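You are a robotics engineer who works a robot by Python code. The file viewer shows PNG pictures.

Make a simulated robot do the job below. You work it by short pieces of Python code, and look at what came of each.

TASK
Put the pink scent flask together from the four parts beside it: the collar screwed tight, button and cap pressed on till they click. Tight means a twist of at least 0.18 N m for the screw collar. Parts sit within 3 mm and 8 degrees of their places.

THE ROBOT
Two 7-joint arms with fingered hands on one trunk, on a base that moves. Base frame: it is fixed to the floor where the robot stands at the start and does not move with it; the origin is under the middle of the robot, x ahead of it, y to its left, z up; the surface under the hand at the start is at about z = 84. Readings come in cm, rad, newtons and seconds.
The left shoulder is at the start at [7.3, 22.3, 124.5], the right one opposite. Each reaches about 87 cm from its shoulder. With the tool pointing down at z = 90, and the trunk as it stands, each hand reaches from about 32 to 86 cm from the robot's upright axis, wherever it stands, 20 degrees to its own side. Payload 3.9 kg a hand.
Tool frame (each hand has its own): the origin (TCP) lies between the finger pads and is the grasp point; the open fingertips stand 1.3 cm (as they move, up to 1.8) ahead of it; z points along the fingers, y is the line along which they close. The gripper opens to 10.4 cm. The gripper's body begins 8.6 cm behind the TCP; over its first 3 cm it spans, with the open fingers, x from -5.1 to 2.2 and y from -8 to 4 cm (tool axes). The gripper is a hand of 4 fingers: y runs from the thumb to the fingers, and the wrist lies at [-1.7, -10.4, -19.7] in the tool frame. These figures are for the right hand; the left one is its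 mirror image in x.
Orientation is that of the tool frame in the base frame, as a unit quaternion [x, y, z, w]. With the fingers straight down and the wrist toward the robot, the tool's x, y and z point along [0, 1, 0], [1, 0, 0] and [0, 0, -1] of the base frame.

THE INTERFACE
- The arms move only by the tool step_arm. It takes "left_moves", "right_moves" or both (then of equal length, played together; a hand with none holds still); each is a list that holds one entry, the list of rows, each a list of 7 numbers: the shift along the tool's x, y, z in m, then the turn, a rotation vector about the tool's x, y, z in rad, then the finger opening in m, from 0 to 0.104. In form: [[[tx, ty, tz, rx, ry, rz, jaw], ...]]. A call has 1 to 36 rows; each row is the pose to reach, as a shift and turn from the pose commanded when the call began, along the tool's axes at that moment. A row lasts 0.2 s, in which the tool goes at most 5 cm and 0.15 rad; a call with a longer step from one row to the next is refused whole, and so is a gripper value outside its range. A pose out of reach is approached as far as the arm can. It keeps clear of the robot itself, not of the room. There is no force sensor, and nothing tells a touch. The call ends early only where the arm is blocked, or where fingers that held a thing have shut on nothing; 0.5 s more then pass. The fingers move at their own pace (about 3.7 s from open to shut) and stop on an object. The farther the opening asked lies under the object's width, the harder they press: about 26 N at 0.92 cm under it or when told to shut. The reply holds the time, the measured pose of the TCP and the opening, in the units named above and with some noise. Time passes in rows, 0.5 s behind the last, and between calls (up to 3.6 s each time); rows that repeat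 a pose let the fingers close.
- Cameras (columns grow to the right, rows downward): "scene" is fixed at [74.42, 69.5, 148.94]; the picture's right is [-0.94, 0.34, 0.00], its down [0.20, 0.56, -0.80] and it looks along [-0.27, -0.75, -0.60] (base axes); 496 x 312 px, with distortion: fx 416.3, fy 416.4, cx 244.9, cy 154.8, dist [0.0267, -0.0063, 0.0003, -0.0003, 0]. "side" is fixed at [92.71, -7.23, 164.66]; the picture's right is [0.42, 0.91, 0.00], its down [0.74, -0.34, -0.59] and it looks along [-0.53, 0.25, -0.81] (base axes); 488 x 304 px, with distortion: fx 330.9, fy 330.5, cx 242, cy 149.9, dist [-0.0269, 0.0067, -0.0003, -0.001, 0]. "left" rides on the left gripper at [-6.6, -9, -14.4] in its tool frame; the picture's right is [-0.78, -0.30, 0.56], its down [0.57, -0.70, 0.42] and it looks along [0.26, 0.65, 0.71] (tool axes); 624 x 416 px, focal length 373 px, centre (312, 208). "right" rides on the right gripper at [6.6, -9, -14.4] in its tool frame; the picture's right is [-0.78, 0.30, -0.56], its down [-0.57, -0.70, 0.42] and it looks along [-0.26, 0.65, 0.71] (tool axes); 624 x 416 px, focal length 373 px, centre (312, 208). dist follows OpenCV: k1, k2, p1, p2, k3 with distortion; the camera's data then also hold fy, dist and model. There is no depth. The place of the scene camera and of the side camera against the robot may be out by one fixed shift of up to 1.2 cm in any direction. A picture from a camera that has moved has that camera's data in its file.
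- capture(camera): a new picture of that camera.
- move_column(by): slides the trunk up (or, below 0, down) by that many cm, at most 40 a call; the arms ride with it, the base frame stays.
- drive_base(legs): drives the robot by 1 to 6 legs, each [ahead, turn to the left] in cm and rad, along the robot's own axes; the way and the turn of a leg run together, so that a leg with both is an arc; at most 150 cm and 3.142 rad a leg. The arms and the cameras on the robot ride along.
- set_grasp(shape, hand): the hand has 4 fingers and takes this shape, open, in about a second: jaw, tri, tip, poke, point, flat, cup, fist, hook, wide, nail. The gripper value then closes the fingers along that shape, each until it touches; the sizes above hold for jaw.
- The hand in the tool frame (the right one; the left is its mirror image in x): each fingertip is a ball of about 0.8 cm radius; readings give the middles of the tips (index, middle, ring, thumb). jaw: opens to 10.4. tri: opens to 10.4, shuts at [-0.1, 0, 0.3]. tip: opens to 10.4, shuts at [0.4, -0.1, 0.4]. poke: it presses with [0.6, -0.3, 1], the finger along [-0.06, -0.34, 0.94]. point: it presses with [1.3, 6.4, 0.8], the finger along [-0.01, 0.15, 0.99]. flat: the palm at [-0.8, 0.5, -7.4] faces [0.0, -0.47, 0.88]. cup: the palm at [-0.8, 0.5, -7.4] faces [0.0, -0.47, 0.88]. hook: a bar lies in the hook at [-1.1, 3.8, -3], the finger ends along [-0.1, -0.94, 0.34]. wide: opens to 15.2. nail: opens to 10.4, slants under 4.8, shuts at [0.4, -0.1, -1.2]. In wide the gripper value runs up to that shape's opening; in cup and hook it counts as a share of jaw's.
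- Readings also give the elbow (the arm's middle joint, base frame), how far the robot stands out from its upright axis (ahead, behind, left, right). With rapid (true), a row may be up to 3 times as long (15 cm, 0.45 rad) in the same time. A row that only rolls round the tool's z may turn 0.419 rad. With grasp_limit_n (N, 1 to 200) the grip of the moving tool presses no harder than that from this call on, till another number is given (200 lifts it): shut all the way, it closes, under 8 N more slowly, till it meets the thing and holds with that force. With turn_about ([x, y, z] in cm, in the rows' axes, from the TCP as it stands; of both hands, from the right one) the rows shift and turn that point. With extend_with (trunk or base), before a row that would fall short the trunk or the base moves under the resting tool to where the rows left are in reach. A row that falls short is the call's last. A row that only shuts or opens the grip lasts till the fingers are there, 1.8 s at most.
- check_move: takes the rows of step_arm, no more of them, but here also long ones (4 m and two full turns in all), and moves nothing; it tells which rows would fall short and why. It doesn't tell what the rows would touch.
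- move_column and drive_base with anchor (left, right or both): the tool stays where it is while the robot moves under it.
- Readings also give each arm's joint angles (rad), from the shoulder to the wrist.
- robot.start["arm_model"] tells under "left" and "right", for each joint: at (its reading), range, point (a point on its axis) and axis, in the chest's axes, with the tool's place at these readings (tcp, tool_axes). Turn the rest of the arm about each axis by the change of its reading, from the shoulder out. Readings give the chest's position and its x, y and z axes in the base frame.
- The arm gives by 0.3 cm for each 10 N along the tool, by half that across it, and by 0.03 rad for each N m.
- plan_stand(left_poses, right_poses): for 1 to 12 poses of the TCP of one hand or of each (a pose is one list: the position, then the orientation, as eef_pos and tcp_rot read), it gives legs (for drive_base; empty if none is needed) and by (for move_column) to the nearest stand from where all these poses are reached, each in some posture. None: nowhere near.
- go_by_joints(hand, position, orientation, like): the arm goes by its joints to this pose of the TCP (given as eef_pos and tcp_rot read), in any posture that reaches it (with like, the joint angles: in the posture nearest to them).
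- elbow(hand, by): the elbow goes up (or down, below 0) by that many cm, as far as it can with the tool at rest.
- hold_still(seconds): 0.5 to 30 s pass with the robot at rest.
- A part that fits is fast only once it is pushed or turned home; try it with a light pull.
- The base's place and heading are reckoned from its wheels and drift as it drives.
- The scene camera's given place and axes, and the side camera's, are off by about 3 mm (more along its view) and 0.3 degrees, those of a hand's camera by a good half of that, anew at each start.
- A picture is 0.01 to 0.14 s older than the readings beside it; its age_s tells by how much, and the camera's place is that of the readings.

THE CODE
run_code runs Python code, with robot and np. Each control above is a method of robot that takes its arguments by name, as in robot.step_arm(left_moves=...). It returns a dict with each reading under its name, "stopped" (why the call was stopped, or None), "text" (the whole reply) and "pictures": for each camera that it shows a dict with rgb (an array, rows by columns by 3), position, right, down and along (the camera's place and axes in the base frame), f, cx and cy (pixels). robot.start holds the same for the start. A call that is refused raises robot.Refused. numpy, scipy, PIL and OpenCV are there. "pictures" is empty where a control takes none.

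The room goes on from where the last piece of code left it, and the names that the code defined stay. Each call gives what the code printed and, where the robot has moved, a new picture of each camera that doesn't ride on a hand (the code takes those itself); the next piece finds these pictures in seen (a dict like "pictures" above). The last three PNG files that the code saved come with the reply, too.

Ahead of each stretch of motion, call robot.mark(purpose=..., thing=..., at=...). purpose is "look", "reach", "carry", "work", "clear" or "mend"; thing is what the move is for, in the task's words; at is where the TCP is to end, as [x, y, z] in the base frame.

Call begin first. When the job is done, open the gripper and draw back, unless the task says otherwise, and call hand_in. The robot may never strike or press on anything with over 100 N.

Request:
begin()

```text
The code runs in /workdir/runs/start0.
time_s: 0.0
left_eef_pos: [50.11, 34.3, 117.26]
left_tcp_rot: [0.707, 0.707, 0.0, 0.0]
left_finger_gap: 10.34
left_shape: jaw
left_fingertips: [[-1.22, 5.93, 0.3], [1.04, 5.97, 0.42], [3.51, 5.99, -0.02], [0.0, -6.03, 0.08]]
left_joint angles: [0.133, 1.414, 0.257, 2.279, 1.274, -1.473, 0.698]
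left_elbow: [11.52, 50.81, 121.23]
right_eef_pos: [52.14, -8.73, 113.95]
right_tcp_rot: [0.707, 0.707, -0.001, -0.001]
right_finger_gap: 10.37
right_shape: jaw
right_fingertips: [[1.2, 5.85, 0.36], [-1.09, 6.0, 0.46], [-3.53, 5.85, -0.06], [-0.13, -6.04, 0.08]]
right_joint angles: [1.108, 1.007, -0.644, 1.993, -2.119, 1.674, -2.138]
right_elbow: [30.55, -40.9, 122.95]
trunk travel left (down, up): [-69.8, 24.2]
robot x, y, heading: [-0.18, -0.02, -0.001]
stands out: [59.8, 23.5, 58.2, 48.6]
chest position: [0.04, -0.04, 124.51]
chest axes: [[1.0, 0.0, -0.0002], [0.0, 1.0, -0.0001], [0.0002, 0.0001, 1.0]]
at 0 s; pictures: scene, side
```

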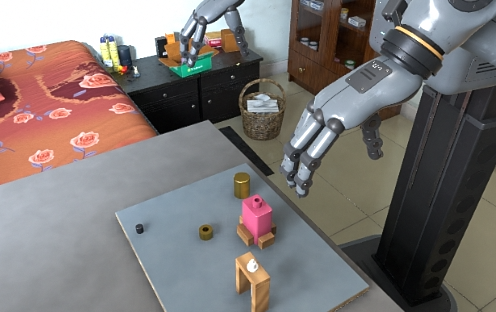

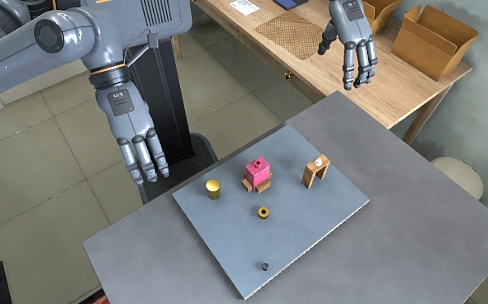

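```python
from PIL import Image
import cv2
print(robot.start.keys())
print(robot.start['arm_model'])
P={}
for c in ['scene','side','left','right']:
    r=robot.capture(camera=c)
    P[c]=r['pictures'][c]
    print(c,{k:v for k,v in P[c].items() if k!='rgb'})
def crop(p,box,s,name):
    im=Image.fromarray(np.asarray(p['rgb']).astype(np.uint8)).crop(box)
    im=im.resize((int(im.width*s),int(im.height*s)),Image.BICUBIC); im.save(name); return im
crop(P['scene'],(110,150,330,312),6,'a.png')
crop(P['side'],(170,130,370,300),6,'b.png')
Image.fromarray(np.hstack([P['left']['rgb'],P['right']['rgb']]).astype(np.uint8)).save('c.png')
```

```text
dict_keys(['stopped', 'text', 'time_s', 'left_eef_pos', 'left_tcp_rot', 'left_finger_gap', 'left_shape', 'left_fingertips', 'left_joint angles', 'left_elbow', 'right_eef_pos', 'right_tcp_rot', 'right_finger_gap', 'right_shape', 'right_fingertips', 'right_joint angles', 'right_elbow', 'trunk travel left (down, up)', 'robot x, y, heading', 'stands out', 'chest position', 'chest axes', 'pictures', 'arm_model'])
{'left': {'at': [0.1323, 1.41337, 0.25691, 2.27957, 1.27461, -1.47358, 0.69848], 'range': [[-1.15192, 2.96706], [-0.40143, 2.56563], [-2.56563, 2.56563], [0.03491, 2.51327], [-2.86234, 2.86234], [-2.00713, 2.00713], [-3.00197, 3.00197]], 'point': [[6.98, 15.34, 0.01], [7.25, 22.29, 0.03], [7.76, 30.85, -1.3], [11.7, 50.83, -3.29], [20.91, 46.08, 1.24], [39.53, 35.96, 12.46], [42.84, 35.96, 8.07]], 'axis': [[0.0, -0.9553, -0.2956], [0.9912, -0.039, 0.1261], [-0.0583, -0.9865, 0.153], [0.3664, -0.1637, -0.9159], [-0.667, 0.6401, -0.3813], [-0.5136, -0.7657, -0.3872], [-0.6019, -0.0001, 0.7985]], 'slides': [False, False, False, False, False, False, False], 'tcp': [49.98, 34.28, -7.19], 'tool_axes': [[0.0, 1.0, 0.0001], [1.0, 0.0, 0.0001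], [0.0001, 0.0001, -1.0]]}, 'right': {'at': [1.10811, 1.00636, -0.6442, 1.99264, -2.119, 1.67307, -2.13768], 'range': [[-1.15192, 2.96706], [-0.40143, 2.56563], [-2.56563, 2.56563], [0.03491, 2.51327], [-2.86234, 2.86234], [-2.00713, 2.00713], [-3.00197, 3.00197]], 'point': [[6.98, -15.36, 0.01], [8.82, -21.98, 1.09], [14.72, -28.23, -0.06], [30.6, -41.03, -1.6], [37.3, -33.11, 2.91], [41.61, -10.36, 9.13], [44.91, -10.36, 4.74]], 'axis': [[0.0, -0.9554, 0.2954], [-0.4462, -0.2644, -0.855], [0.6807, -0.7205, -0.1325], [-0.1966, -0.3539, 0.9144], [0.365, 0.8391, 0.4032], [-0.6742, 0.537, -0.5071], [0.6015, 0.0006, -0.7989]], 'slides': [False, False, False, False, False, False, False], 'tcp': [52.04, -8.67, -10.53], 'tool_axes': [[-0.0004, 1.0, 0.0005], [1.0, 0.0004, -0.0005], [-0.0005, 0.0005, -1.0]]}}
scene {'position': array([ 74.42,  69.5 , 148.94]), 'right': array([-0.9398,  0.3418,  0.    ]), 'down': array([ 0.204 ,  0.561 , -0.8023]), 'along': array([-0.2742, -0.754 , -0.5969]), 'f': 416.3, 'cx': 244.9, 'cy': 154.8, 'fy': 416.4, 'dist': array([ 0.0267, -0.0063,  0.0003, -0.0003,  0.    ]), 'model': 'radial', 'age_s': 0.02}
side {'position': array([ 92.71,  -7.23, 164.66]), 'right': array([0.4194, 0.9078, 0.    ]), 'down': array([ 0.7354, -0.3398, -0.5862]), 'along': array([-0.5322,  0.2459, -0.8101]), 'f': 330.9, 'cx': 242.0, 'cy': 149.9, 'fy': 330.5, 'dist': array([-0.0269,  0.0067, -0.0003, -0.001 ,  0.    ]), 'model': 'radial', 'age_s': 0.026}
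left {'position': array([ 41.08,  27.64, 131.61]), 'right': array([-0.2986, -0.7761, -0.5555]), 'down': array([-0.7007,  0.5735, -0.4245]), 'along': array([ 0.648 ,  0.2625, -0.7149]), 'f': 373.2, 'cx': 312.0, 'cy': 208.0, 'age_s': 0.054}
right {'position': array([ 43.26,  -2.2 , 128.4 ]), 'right': array([ 0.296 , -0.7755,  0.5577]), 'down': array([-0.7014, -0.5728, -0.4241]), 'along': array([ 0.6484, -0.2657, -0.7135]), 'f': 373.2, 'cx': 312.0, 'cy': 208.0, 'age_s': 0.044}
at 0 s; pictures: a.png, b.png, c.png
```

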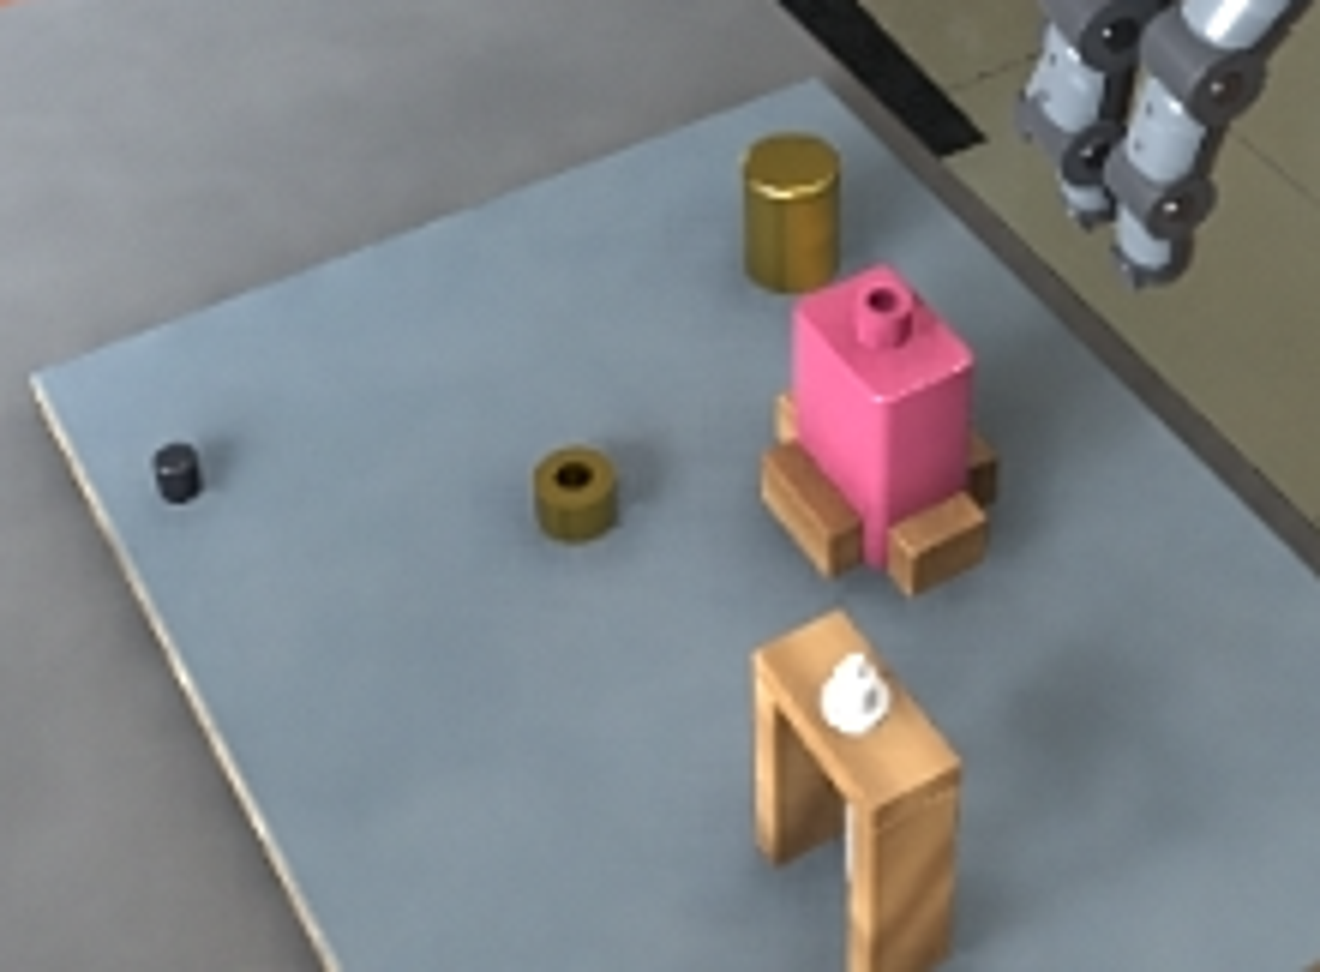

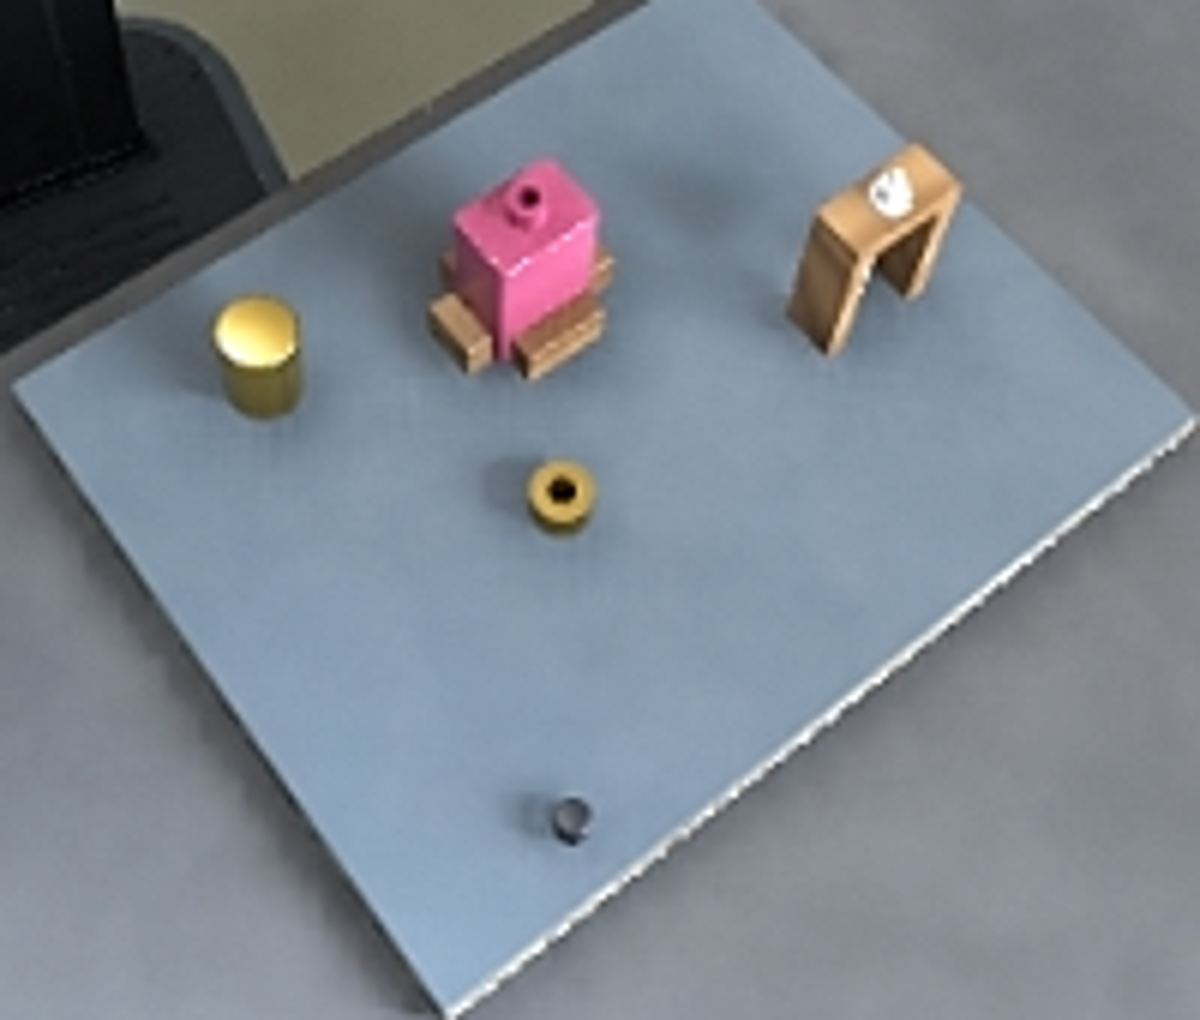

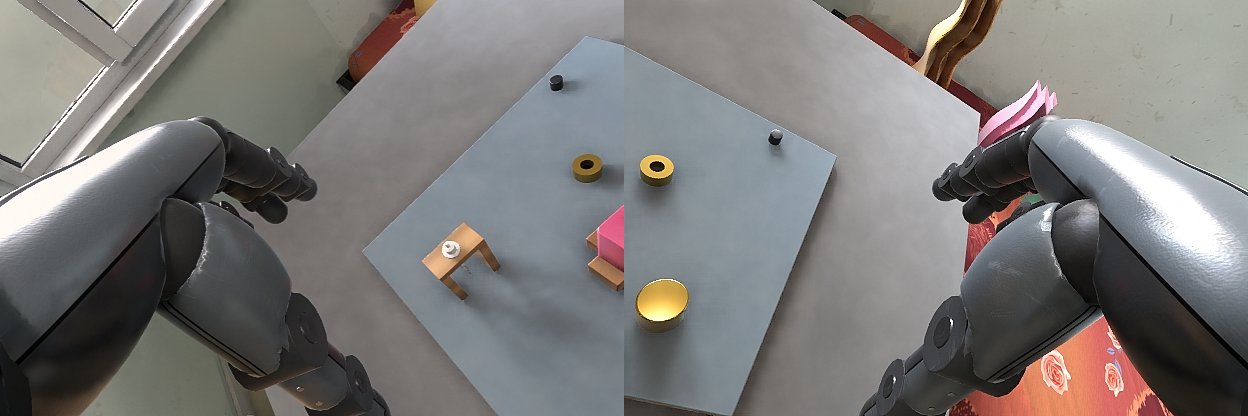

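```python
def cap(c,n=6):
    ps=[robot.capture(camera=c)['pictures'][c] for i in range(n)]
    p=dict(ps[-1]); p['rgb']=np.mean([np.asarray(q['rgb'],float) for q in ps],0)
    for k in ['position','right','down','along']:
        p[k]=np.mean([np.asarray(q[k],float) for q in ps],0)
    return p
P0={c:cap(c,8) for c in ['scene','side','left','right']}
def KD(p):
    K=np.array([[p['f'],0,p['cx']],[0,p.get('fy',p['f']),p['cy']],[0,0,1.]]); D=np.array(p.get('dist',np.zeros(5)),float); return K,D
def Rc(p):
    R=np.array([p['right'],p['down'],p['along']],float); u,s,vt=np.linalg.svd(R); return u@vt
def proj(p,X):
    X=np.atleast_2d(np.array(X,float)); K,D=KD(p); Xc=(X-p['position'])@Rc(p).T
    return cv2.projectPoints(Xc,np.zeros(3),np.zeros(3),K,D)[0].reshape(-1,2)
def ray(p,uv):
    K,D=KD(p); xy=cv2.undistortPoints(np.array([[uv]],float),K,D).ravel()
    d=Rc(p).T@np.array([xy[0],xy[1],1]); return d/np.linalg.norm(d)
def atz(p,uv,z):
    d=ray(p,uv); return p['position']+d*(z-p['position'][2])/d[2]
def tri(obs):
    A=np.zeros((3,3));b=np.zeros(3)
    for p,uv in obs:
        d=ray(p,uv);M=np.eye(3)-np.outer(d,d);A+=M;b+=M@p['position']
    X=np.linalg.solve(A,b); return X,[np.round(proj(p,X)[0]-uv,2) for p,uv in obs]
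from PIL import ImageDraw
def zoom(p,c,h,s,pts=None,lines=None,grid=10,gamma=1.0):
    if np.isscalar(h): h=(h,h)
    x0,y0=int(round(c[0]-h[0])),int(round(c[1]-h[1]))
    a=255*(np.clip(np.asarray(p['rgb'],float),0,255)/255)**gamma
    im=Image.fromarray(a.astype(np.uint8)).crop((x0,y0,x0+2*h[0],y0+2*h[1])).resize((2*h[0]*s,2*h[1]*s),Image.BICUBIC)
    d=ImageDraw.Draw(im)
    T=lambda q:((q[0]-x0+0.5)*s,(q[1]-y0+0.5)*s)
    if grid:
        for x in range((x0//grid+1)*grid,x0+2*h[0],grid):
            X=T((x,0))[0]; d.line([(X,0),(X,8)],fill='yellow'); d.text((X+2,8),str(x),fill='yellow')
        for y in range((y0//grid+1)*grid,y0+2*h[1],grid):
            Y=T((0,y))[1]; d.line([(0,Y),(8,Y)],fill='yellow'); d.text((10,Y-5),str(y),fill='yellow')
    if pts is not None:
        for q in pts:
            X,Y=T(q); d.ellipse([X-1.5,Y-1.5,X+1.5,Y+1.5],fill='red')
    if lines is not None:
        for L in lines: d.line([T(q) for q in L],fill=(0,255,0),width=1)
    return im
def sheet(ims,name,cols=None):
    cols=cols or len(ims); w=max(i.width for i in ims);h=max(i.height for i in ims)
    rows=(len(ims)+cols-1)//cols
    S=Image.new('RGB',(w*cols,h*rows))
    for k,i in enumerate(ims): S.paste(i,((k%cols)*w,(k//cols)*h))
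    S.save(name)
sheet([zoom(P0['scene'],(253,277),32,10),zoom(P0['side'],(316,170),20,16),zoom(P0['left'],(460,260),45,7)],'a.png')
sheet([zoom(P0['scene'],(256,222),32,12),zoom(P0['side'],(257,175),24,16)],'b.png')
sheet([zoom(P0['scene'],(206,232),12,16),zoom(P0['side'],(263,213),12,16),zoom(P0['left'],(587,168),24,8),zoom(P0['right'],(33,170),24,8),
zoom(P0['scene'],(139,229),12,16),zoom(P0['side'],(265,266),12,16),zoom(P0['left'],(556,83),12,16),zoom(P0['right'],(151,137),12,16),
zoom(P0['scene'],(242,185),16,12),zoom(P0['side'],(213,189),16,12),zoom(P0['right'],(38,304),32,6)],'c.png',4)
```

```text
at 0 s; pictures: a.png, b.png, c.png
```

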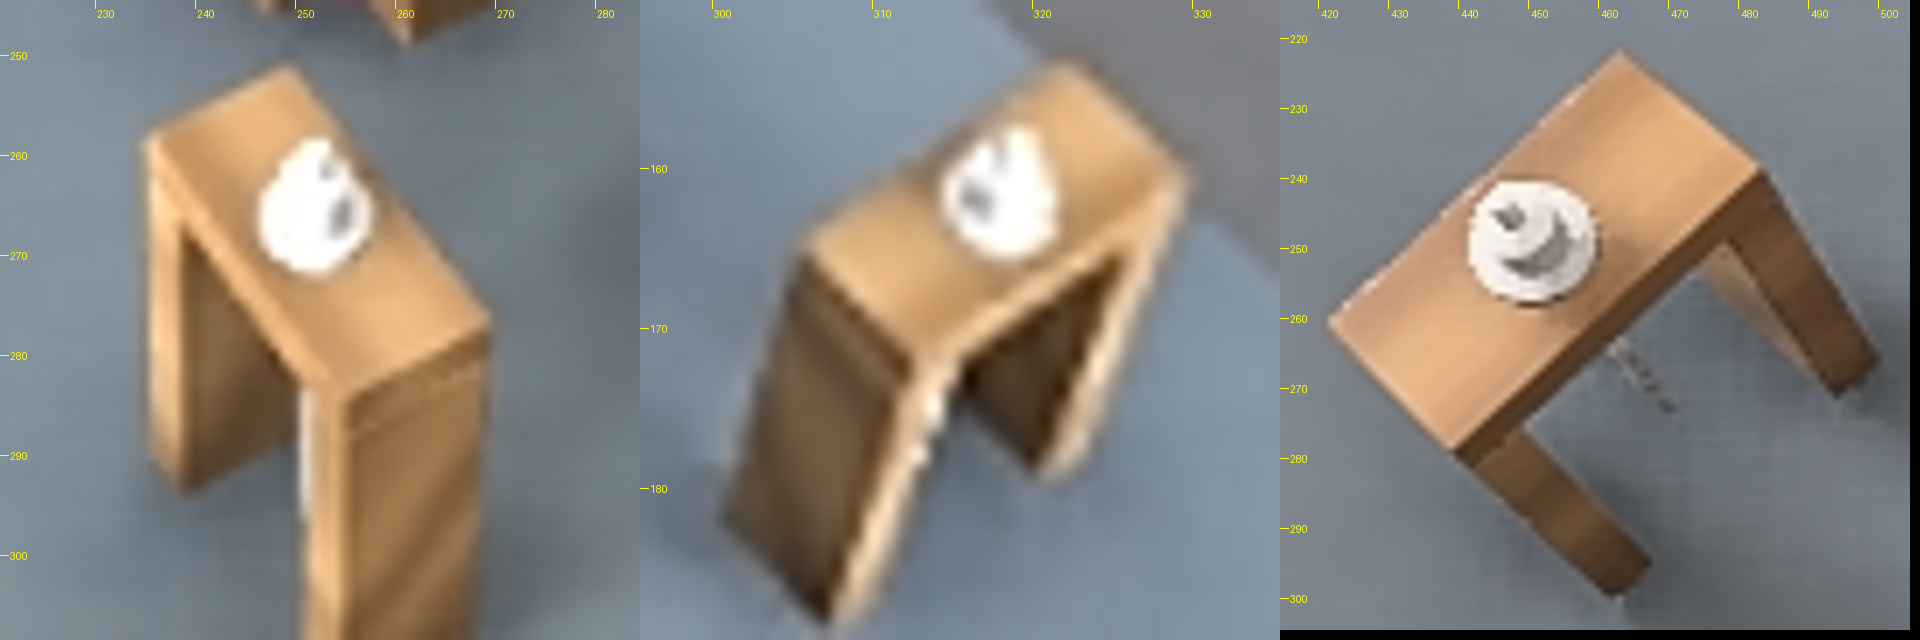

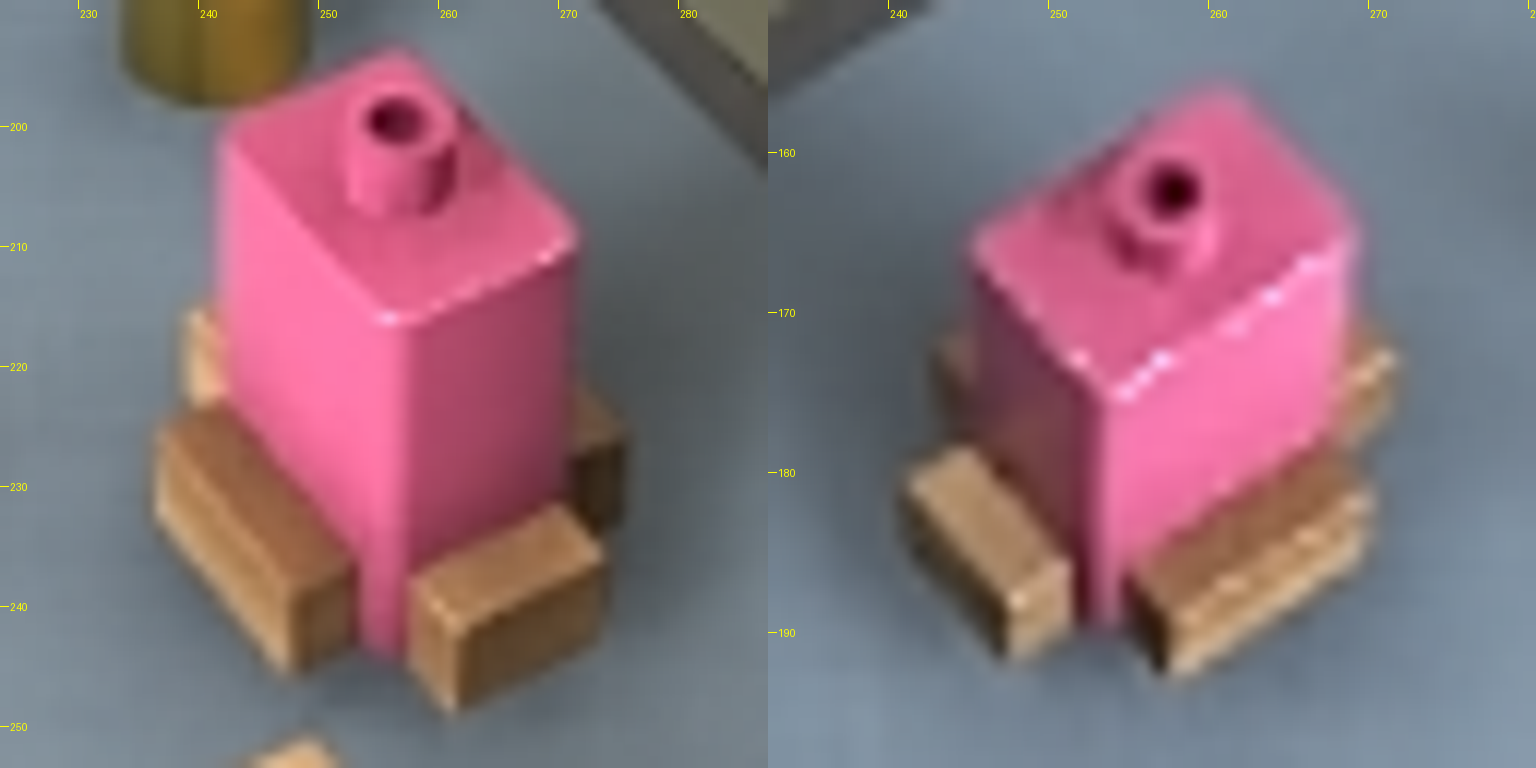

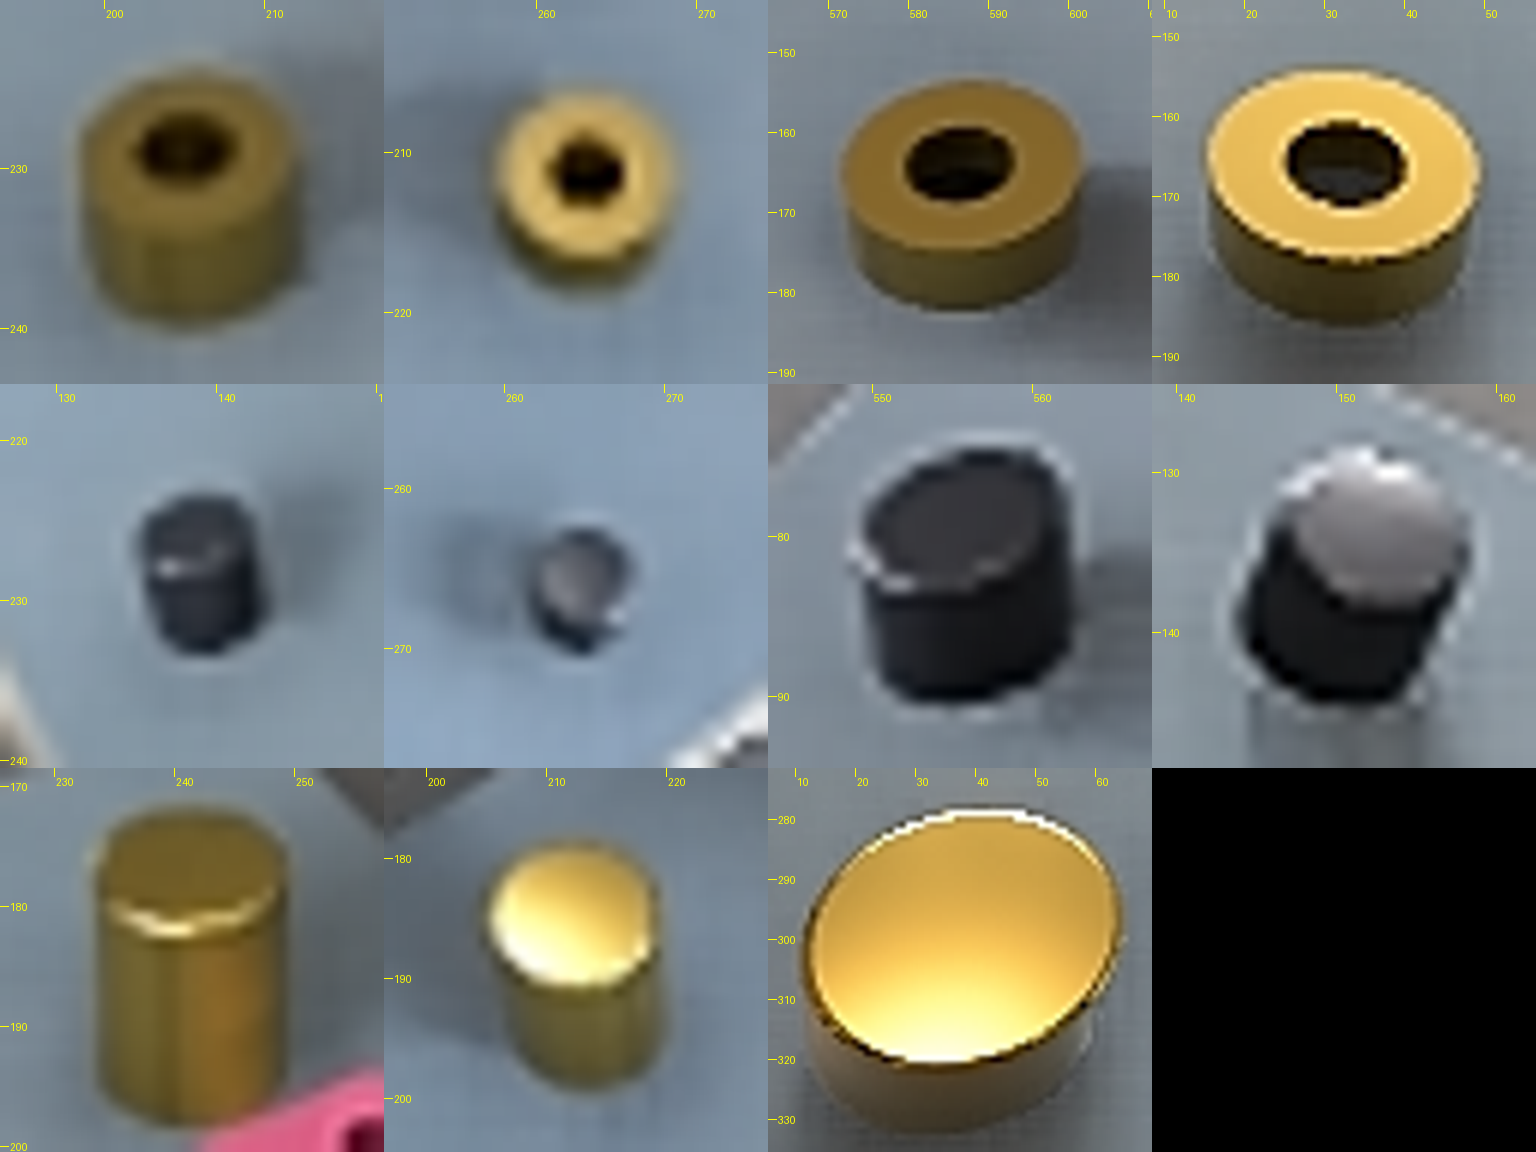

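```python
Z=lambda c,uv:zoom(P0[c],uv,12,14,grid=5)
sheet([Z('scene',(116,212)),Z('scene',(246,163)),Z('scene',(368,286)),Z('side',(172,194)),Z('side',(288,123)),Z('side',(369,200)),Z('side',(244,299)),
Z('left',(586,37)),Z('left',(362,250)),Z('right',(212,155)),Z('right',(108,404)),zoom(P0['left'],(600,248),(24,42),4)],'a.png',4)
zoom(P0['left'],(600,248),(24,48),12).save('b.png')
```

```text
at 0 s; pictures: a.png, b.png
```

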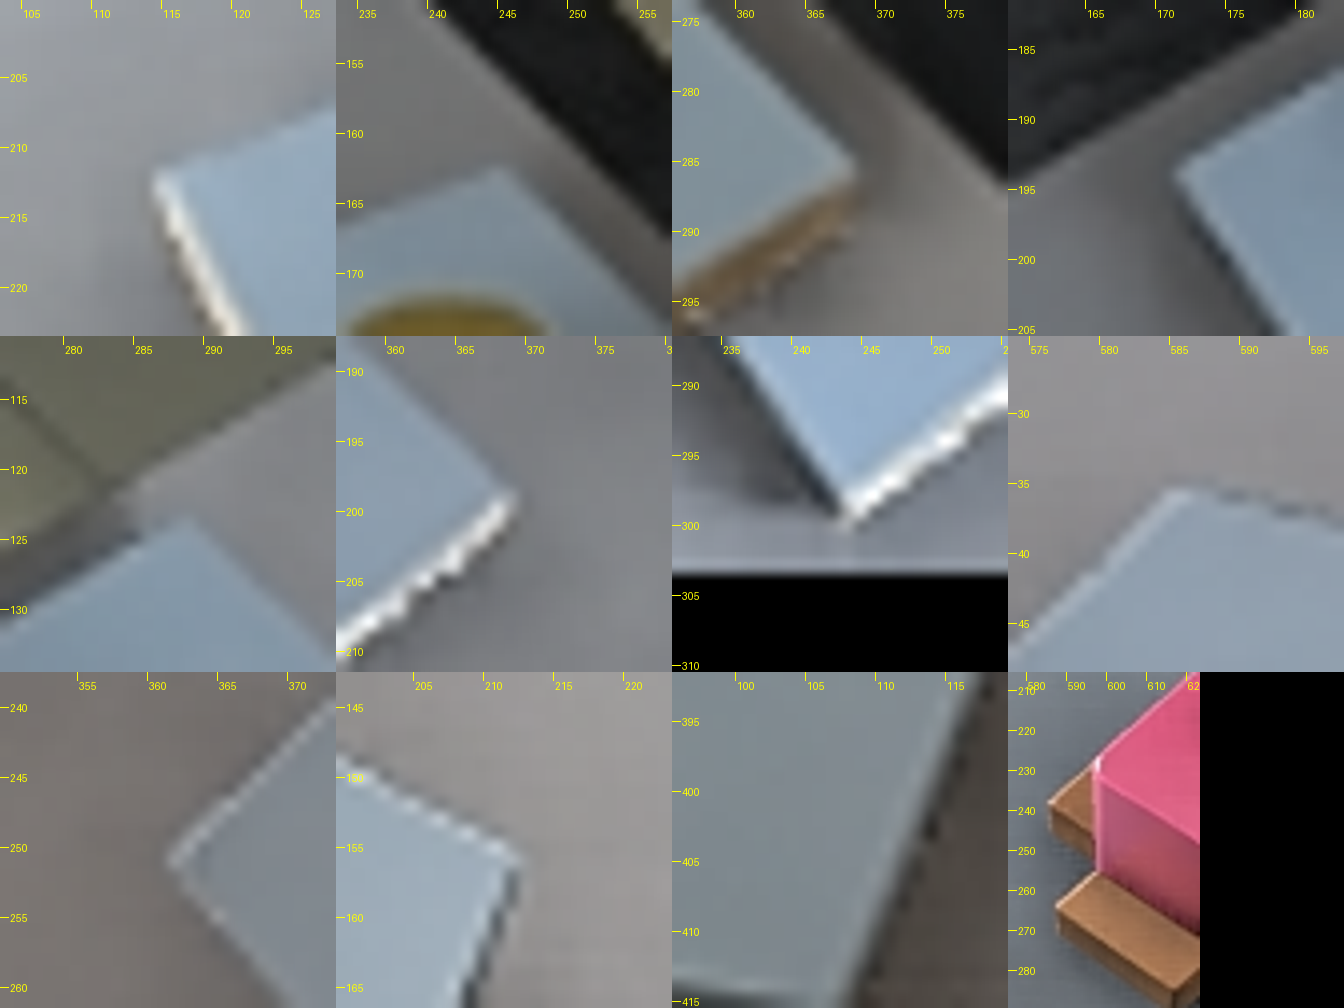

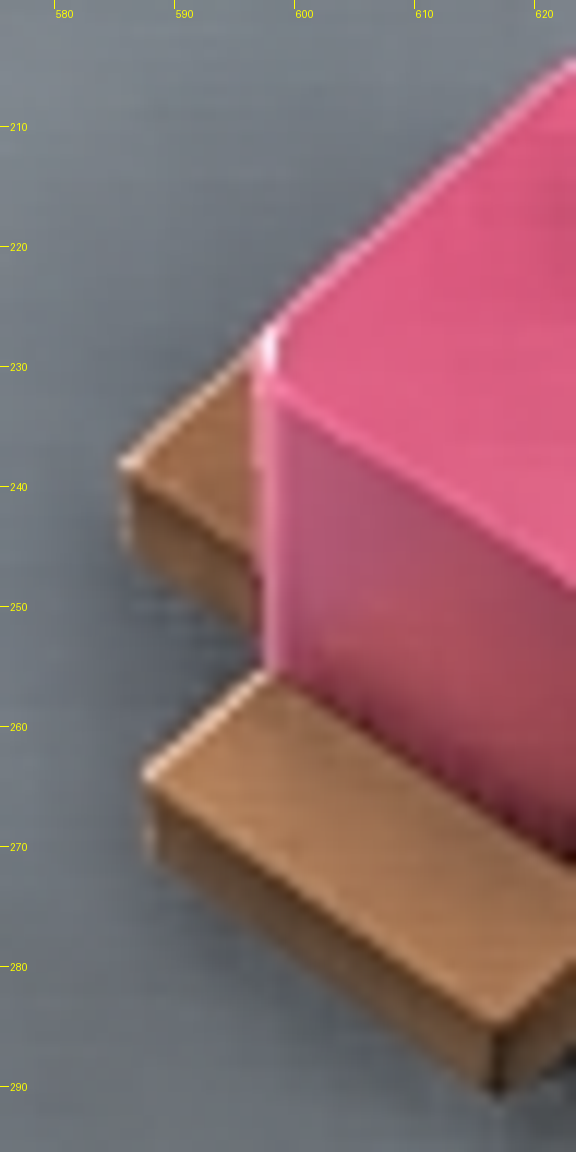

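```python
from scipy.optimize import least_squares
from scipy.spatial.transform import Rotation as Rot, Slerp
OBS={
'b_pm':{'scene':(115.0,211.7),'side':(243.8,298.3),'left':(585.3,35.2),'right':(212.6,155.3)},
'b_mm':{'scene':(245.5,162.3),'side':(171.2,193.6),'right':(107.6,415.0)},
'b_mp':{'scene':(369,285.6),'side':(289,123)},
'b_pp':{'side':(368.9,198.2),'left':(361.3,250.9)},
's_pm':{'scene':(234.7,258.0),'side':(313,172),'left':(463,221.3)},
's_mm':{'scene':(249.5,250.7),'side':(305.3,165.0),'left':(483.3,238.4)},
's_mp':{'scene':(269.7,276.2),'side':(322,153.1),'left':(439,278.8)},
's_pp':{'scene':(254.7,284.6),'side':(330,160.3),'left':(421.2,260.4)},
'collar':{'scene':(205.1,228.8),'side':(263.1,211.2),'left':(586.4,164.0),'right':(32.6,166.0)},
'button':{'scene':(138.8,225.9),'side':(265.0,265.4),'left':(555.6,78.8),'right':(152.6,133.4)},
'cap':{'scene':(241.3,176.9),'side':(212.3,184.5),'right':(37.8,299.6)},
'neck':{'scene':(256.5,199.5),'side':(257.6,162.3)},
'stem':{'scene':(252.0,259.5),'side':(318.8,158.3),'left':(446.2,243.8)},
}
def cor(p,d):
    q=dict(p); R=Rc(p); q['position']=p['position']+R.T@d[:3]
    R2=Rot.from_rotvec(d[3:6]).as_matrix()@R
    q['right'],q['down'],q['along']=R2; return q
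names=list(OBS); cams=['scene','side','left','right']
for n in names: print(n,tri([(P0[c],uv) for c,uv in OBS[n].items()]))
X0=np.array([tri([(P0[c],uv) for c,uv in OBS[n].items()])[0] for n in names])
def camsof(v):
    C={}
    for i,c in enumerate(cams):
        C[c]=cor(P0[c],v[6*i:6*i+6])
        if i<2: C[c]['position']=C[c]['position']+v[24:27]
    return C
def res(v):
    C=camsof(v); X=v[27:].reshape(-1,3); r=[]
    for k,n in enumerate(names):
        for c,uv in OBS[n].items(): r+=list((proj(C[c],X[k])[0]-uv)/0.3)
    for i in range(4):
        s=1 if i<2 else .55
        r+=list(v[6*i:6*i+3]/(np.array([.2,.2,.35])*s))+list(v[6*i+3:6*i+6]/(0.0035*s))
    r+=list(v[24:27]/0.5)
    r+=list((X[:4,2]-X[:4,2].mean())/0.02)+list((X[4:8,2]-X[4:8,2].mean())/0.02)
    return np.array(r)
s=least_squares(res,np.r_[np.zeros(27),X0.ravel()],x_scale='jac')
np.set_printoptions(precision=3,suppress=True,linewidth=150)
print(s.cost,s.x[:24].reshape(4,6),s.x[24:27])
sd=np.sqrt(np.diag(np.linalg.inv(s.jac.T@s.jac)))
for n,x,e in zip(names,s.x[27:].reshape(-1,3),sd[27:].reshape(-1,3)): print(n,x,e)
V=s.x.copy(); C0=camsof(V); XP=dict(zip(names,V[27:].reshape(-1,3)))
```

```text
b_pm (array([78.39302289, -0.54174271, 86.00660933]), [array([ 0.45, -0.69]), array([-1.57,  1.57]), array([-0.78, -0.6 ]), array([-3.72, -1.33])])
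b_mm (array([46.44962031, -7.04796618, 86.18529858]), [array([-0.1 , -0.61]), array([-1.26,  0.89]), array([-5.64, -1.37])])
b_mp (array([38.09347097, 34.15981529, 86.24930998]), [array([ 0.52, -0.44]), array([0.17, 0.35])])
b_pp (array([69.75391553, 40.11603051, 86.41802162]), [array([-1.11,  0.29]), array([-2.02,  0.15])])
s_pm (array([60.55462614, 26.82669422, 94.78867191]), [array([ 0.7 , -1.33]), array([-0.89,  0.97]), array([-3.85,  1.34])])
s_mm (array([57.82895188, 26.24564769, 94.73960883]), [array([ 0.24, -0.89]), array([-0.9 ,  0.57]), array([-3.55,  1.17])])
s_mp (array([56.60530635, 32.04540373, 94.76332283]), [array([ 0.31, -1.39]), array([-0.8 ,  0.96]), array([-3.65,  1.63])])
s_pp (array([59.35454351, 32.64768621, 94.71540744]), [array([ 0.34, -1.47]), array([-0.97,  1.04]), array([-3.92,  1.68])])
collar (array([62.0634918 , 12.43970098, 87.77380177]), [array([ 0.14, -0.87]), array([-1.3 ,  1.41]), array([-2.05,  0.16]), array([-5.29, -1.48])])
button (array([74.27655871,  6.74676454, 87.45185441]), [array([ 0.25, -1.06]), array([-1.48,  1.59]), array([-1.85, -0.13]), array([-4.31, -1.02])])
cap (array([51.13339361,  3.26403794, 90.8093916 ]), [array([ 0.15, -0.46]), array([-1.26,  1.17]), array([-5.91, -2.31])])
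neck (array([52.4538193 , 15.74881585, 95.35144407]), [array([ 0.45, -0.36]), array([0.2 , 0.38])])
stem (array([58.54640275, 29.42576401, 96.55066464]), [array([ 0.63, -1.34]), array([-0.85,  1.  ]), array([-3.82,  1.35])])
12.025189963792611 [[ 0.066 -0.041  0.095  0.002  0.001 -0.001]
 [-0.045  0.096 -0.13   0.003 -0.    -0.001]
 [-0.065 -0.073 -0.154 -0.002 -0.001  0.001]
 [-0.096  0.047  0.117  0.     0.002  0.001]] [-0.029 -0.673 -0.049]
b_pm [78.504 -0.938 85.888] [0.198 0.123 0.241]
b_mm [46.5   -7.527 85.893] [0.123 0.131 0.243]
b_mp [38.112 33.451 85.89 ] [0.148 0.139 0.243]
b_pp [70.035 39.863 85.893] [0.179 0.158 0.242]
s_pm [60.676 26.316 94.564] [0.143 0.109 0.203]
s_mm [57.919 25.769 94.562] [0.136 0.107 0.203]
s_mp [56.716 31.577 94.566] [0.134 0.119 0.203]
s_pp [59.46  32.155 94.558] [0.141 0.121 0.203]
collar [62.118 12.049 87.664] [0.144 0.102 0.226]
button [74.355  6.344 87.362] [0.181 0.109 0.232]
cap [51.145  2.84  90.641] [0.123 0.104 0.23 ]
neck [52.463 14.981 95.005] [0.137 0.117 0.217]
stem [58.655 28.949 96.358] [0.138 0.112 0.2  ]
at 0 s; pictures: none, as the robot has not moved
```

```python
def circ(p,c,r,R=np.eye(3)):
    t=np.linspace(0,2*np.pi,41); return proj(p,np.array(c)+(np.c_[r*np.cos(t),r*np.sin(t),0*t])@R.T)
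def cyl(p,xy,rz): return [circ(p,[xy[0],xy[1],z],r) for r,z in rz]
def show(p,xy,rz,h,s):
    L=cyl(p,xy,rz); return zoom(p,np.mean(np.vstack(L),0),h,s,lines=L)
zb=85.89
col=[(1.42,87.66),(0.63,87.66),(1.42,zb)]
but=[(0.72,87.36),(0.72,zb)]
cp=[(1.68,90.64),(1.68,zb)]
nk=[(0.45,95.0),(0.87,95.0),(0.87,93.6)]
pu=[(0.9,94.56),(0.9,94.76),(0.52,94.76),(0.52,95.6),(0.2,96.36),(0.15,88.5)]
sheet([show(C0['scene'],XP['collar'],col,12,16),show(C0['left'],XP['collar'],col,24,8),show(C0['right'],XP['collar'],col,24,8),show(C0['scene'],XP['button'],but,12,16),
show(C0['left'],XP['button'],but,12,16),show(C0['right'],XP['button'],but,12,16),show(C0['scene'],XP['cap'],cp,16,12),show(C0['right'],XP['cap'],cp,32,6),
show(C0['scene'],XP['neck'],nk,12,16),show(C0['side'],XP['neck'],nk,12,16),show(C0['scene'],XP['stem'],pu,24,8),show(C0['side'],XP['stem'],pu,16,12)],'a.png',4)
sheet([show(C0['left'],XP['stem'],pu,28,14),zoom(C0['left'],(454,254),28,14)],'b.png')
```

```text
at 0 s; pictures: a.png, b.png
```

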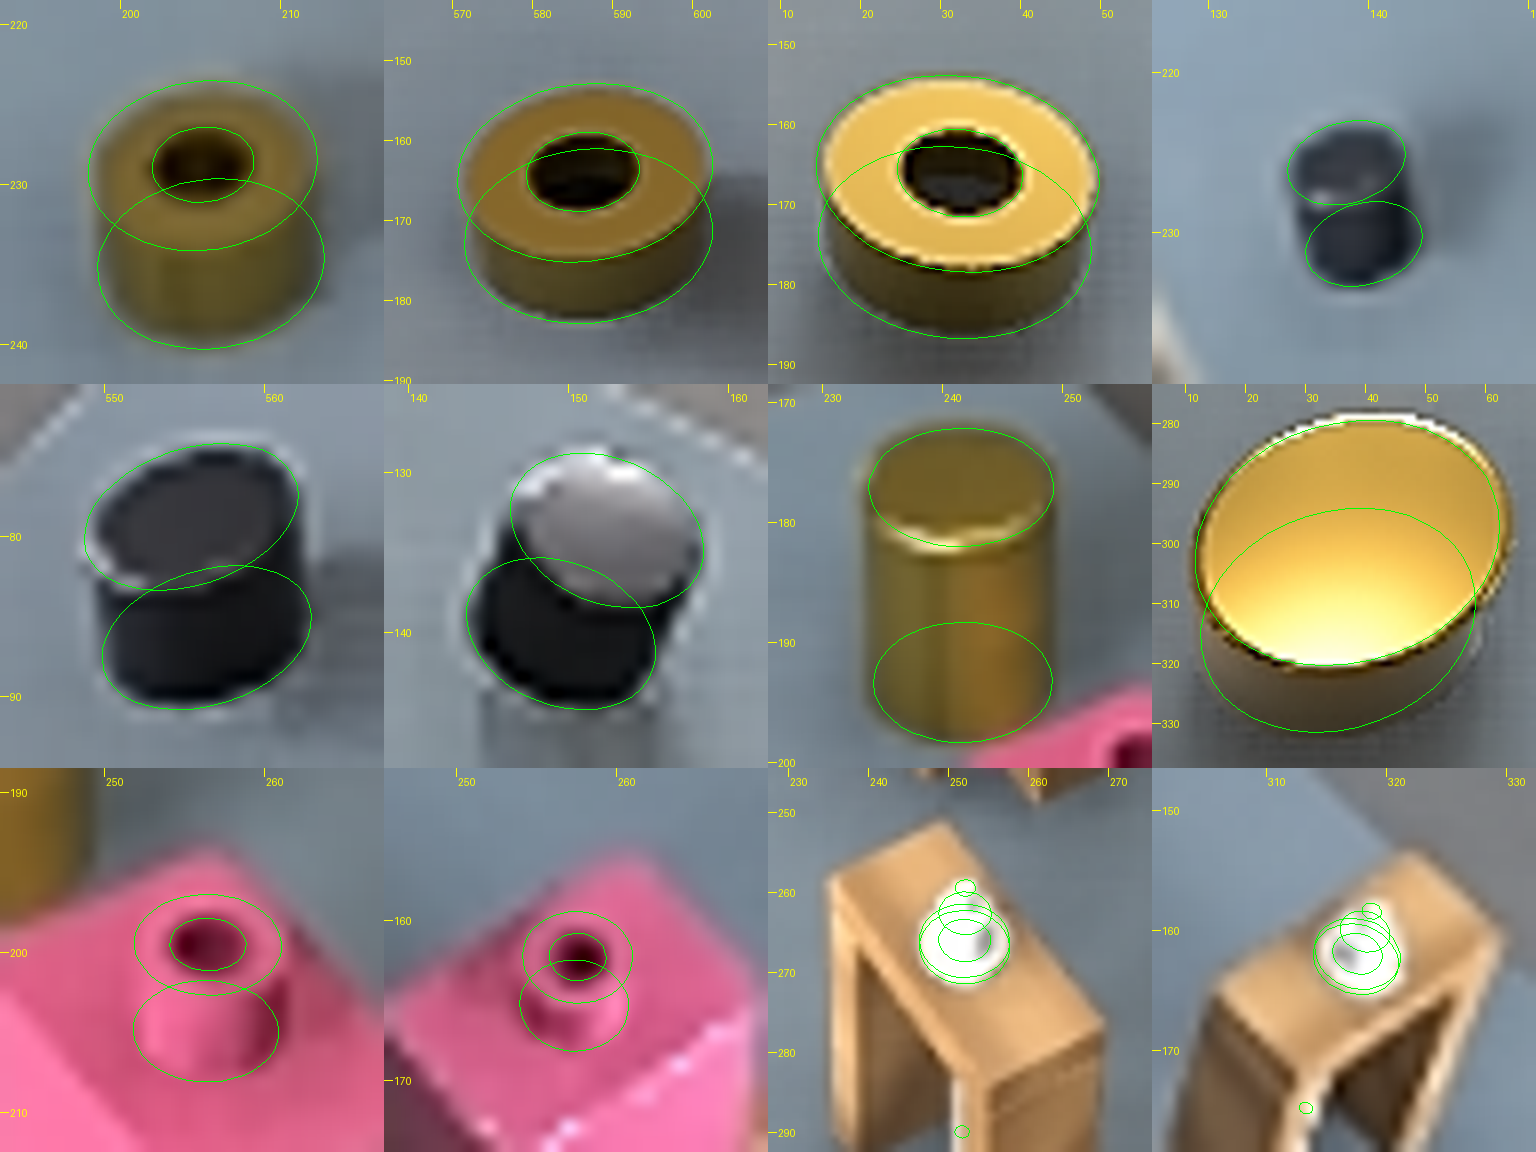

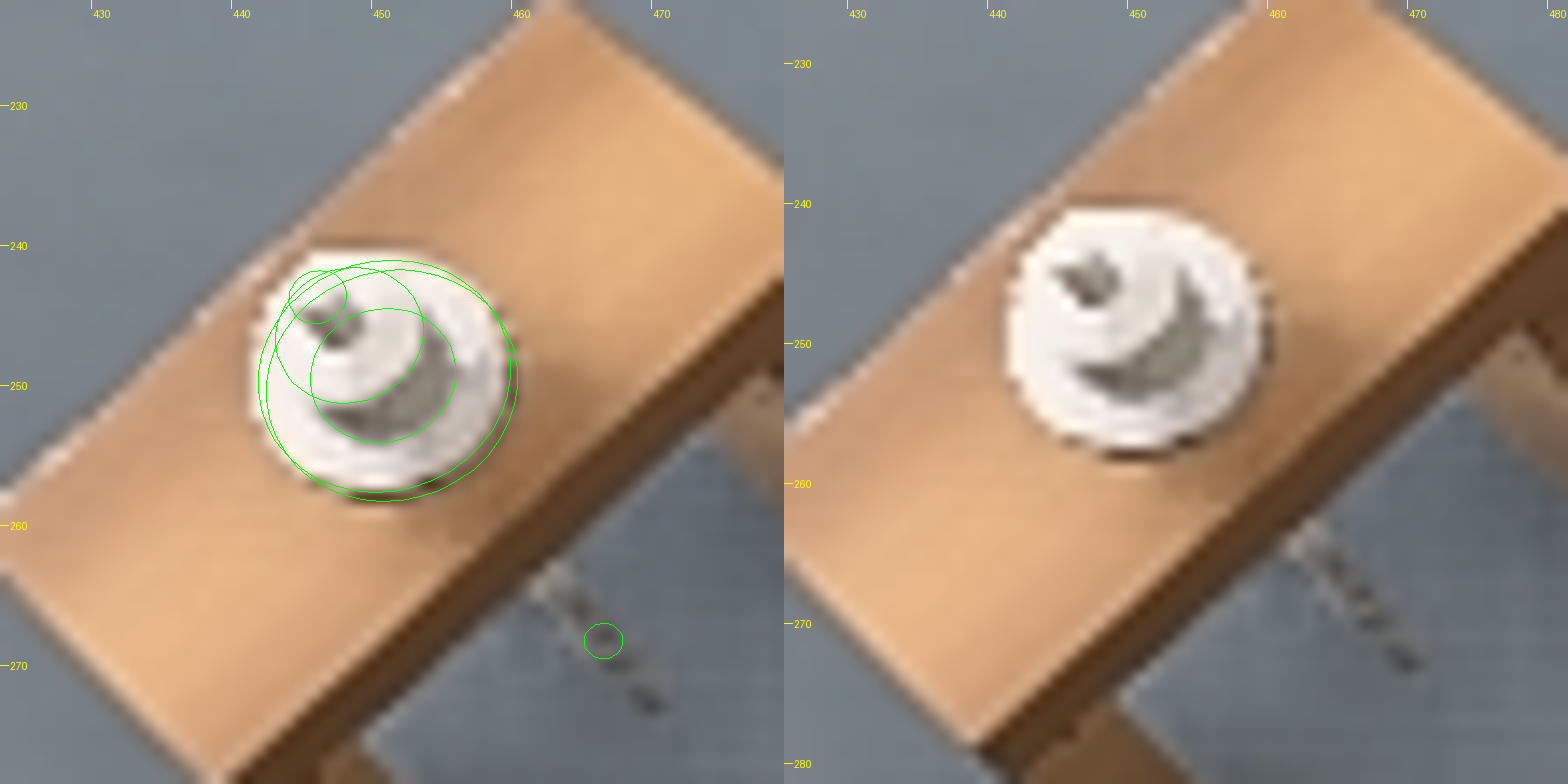

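```python
def state(n=10):
    rs=[robot.capture(camera='side') for i in range(n)]
    o={}
    for h in ['left','right']:
        ps=np.array([r[h+'_eef_pos'] for r in rs],float); Rs=Rot.from_quat([r[h+'_tcp_rot'] for r in rs])
        o[h]=dict(p=ps.mean(0),sd=ps.std(0),R=Rs.mean(),rsd=(Rs*Rs.mean().inv()).as_rotvec().std(0),gap=np.mean([r[h+'_finger_gap'] for r in rs]),tips=np.mean([r[h+'_fingertips'] for r in rs],0),tsd=np.std([r[h+'_fingertips'] for r in rs],0).mean(),q=np.mean([r[h+'_joint angles'] for r in rs],0))
    o['t']=rs[-1]['time_s']; o['last']=rs[-1]
    return o
S=state(20)
print(S['last']['text'])
for h in ['left','right']: print({k:(v.as_quat() if k=='R' else v) for k,v in S[h].items()})
R0=Rot.from_matrix(np.array([[0,1,0],[1,0,0],[0,0,-1.]]))
def Ry(deg): return Rot.from_euler('z',deg,degrees=True)*R0
def rel(p0,Ra,p,R,g): return list(Ra.inv().apply(np.array(p)-p0)/100)+list((Ra.inv()*R).as_rotvec())+[g/100]
for h in ['left','right']:
  for sg in [1,-1]:
    rows=[rel(S[h]['p'],S[h]['R'],[52.5,15,96],Ry(sg*a),3) for a in [0,30,45,60,75,90,105,120,135,150,165]]
    r=robot.check_move(**{h+'_moves':[rows]}); print(h,sg,r['text'])
```

```text
Traceback (most recent call last):
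  File "code6", line 10, in <module>
    S=state(20)
  File "code6", line 6, in state
    ps=np.array([r[h+'_eef_pos'] for r in rs],float); Rs=Rot.from_quat([r[h+'_tcp_rot'] for r in rs])
                 ~^^^^^^^^^^^^^^
KeyError: 'left_eef_pos'
at 0 s; pictures: none, as the robot has not moved
```

```python
r=robot.capture(camera='left'); print(r.keys(), r['text'])
for i in range(4): 
    p=robot.capture(camera='left')['pictures']['left']; print(p['position'],p['along'],p['age_s'])
R0=Rot.from_matrix(np.array([[0,1,0],[1,0,0],[0,0,-1.]]))
def Ry(deg): return Rot.from_euler('z',deg,degrees=True)*R0
def rel(p0,Ra,p,R,g): return [float(v) for v in list(Ra.inv().apply(np.array(p,float)-p0)/100)+list((Ra.inv()*R).as_rotvec())+[g/100]]
st=robot.start
print(st['left_eef_pos'],st['left_tcp_rot'],st['right_tcp_rot'])
for h in ['left','right']:
  for sg in [1,-1]:
    rows=[rel(np.array(st[h+'_eef_pos']),R0,[52.5,15,96],Ry(sg*a),3) for a in [0,30,45,60,75,90,105,120,135,150,165]]
    r=robot.check_move(**{h+'_moves':[rows]}); print(h,sg,r['text'])
```

```text
dict_keys(['stopped', 'text', 'taken', 'pictures']) taken
[ 41.08  27.64 131.61] [ 0.648  0.263 -0.715] 0.054
[ 41.08  27.64 131.61] [ 0.648  0.263 -0.715] 0.054
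[ 41.08  27.64 131.61] [ 0.648  0.263 -0.715] 0.054
[ 41.08  27.64 131.61] [ 0.648  0.263 -0.715] 0.054
[50.11, 34.3, 117.26] [0.707, 0.707, 0.0, 0.0] [0.707, 0.707, -0.001, -0.001]
left 1 left hand would fall short: row 7, 8, 9, 10, 11 (row 7: joint 6, 7 at its end (1 is at the shoulder); short by 0.1 cm and 0.122 rad; another posture of the arm reaches the last pose; with extend_with the robot looks for a place from which the rows are in reach)
left fingertips at the last pose, as now bent (base frame): [[47.0, 17.7, 95.7], [46.3, 15.5, 95.6], [45.7, 13.2, 96.0], [58.2, 13.4, 95.9]]
left -1 every row is in reach
left fingertips at the last pose, as now bent (base frame): [[46.4, 14.6, 95.7], [46.9, 12.4, 95.6], [47.5, 10.0, 96.0], [58.2, 16.5, 95.9]]
right 1 right hand would fall short: row 5, 6, 7, 8, 9, 10, 11 (row 5: joint 7 at its end (1 is at the shoulder); short by 0.0 cm and 0.262 rad; no clear posture reaches the last pose from here; it does with the base 10.0 cm ahead and 0.0 to the left; it does with the tool turned by [-0.14, -0.506, 0.0] rad about the base axes; with extend_with the robot looks for a place from which the rows are in reach)
right fingertips at the last pose, as now bent (base frame): [[46.4, 15.4, 95.7], [46.9, 17.7, 95.6], [47.6, 20.0, 96.0], [58.2, 13.5, 95.9]]
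right -1 right hand would fall short: row 5, 6, 7, 8, 9, 10, 11 (row 5: the arm would meet the robot's body; short by 0.0 cm and 0.052 rad; no clear posture reaches the last pose from here; it does with the base 10.0 cm ahead and 0.0 to the left and the trunk moved by -15.0; it does with the tool turned by [0.14, -0.506, 0.0] rad about the base axes; with extend_with the robot looks for a place from which the rows are in reach)
right fingertips at the last pose, as now bent (base frame): [[47.0, 12.4, 95.7], [46.3, 14.6, 95.6], [45.8, 16.9, 96.0], [58.2, 16.6, 95.9]]
at 0 s; pictures: scene, side
```

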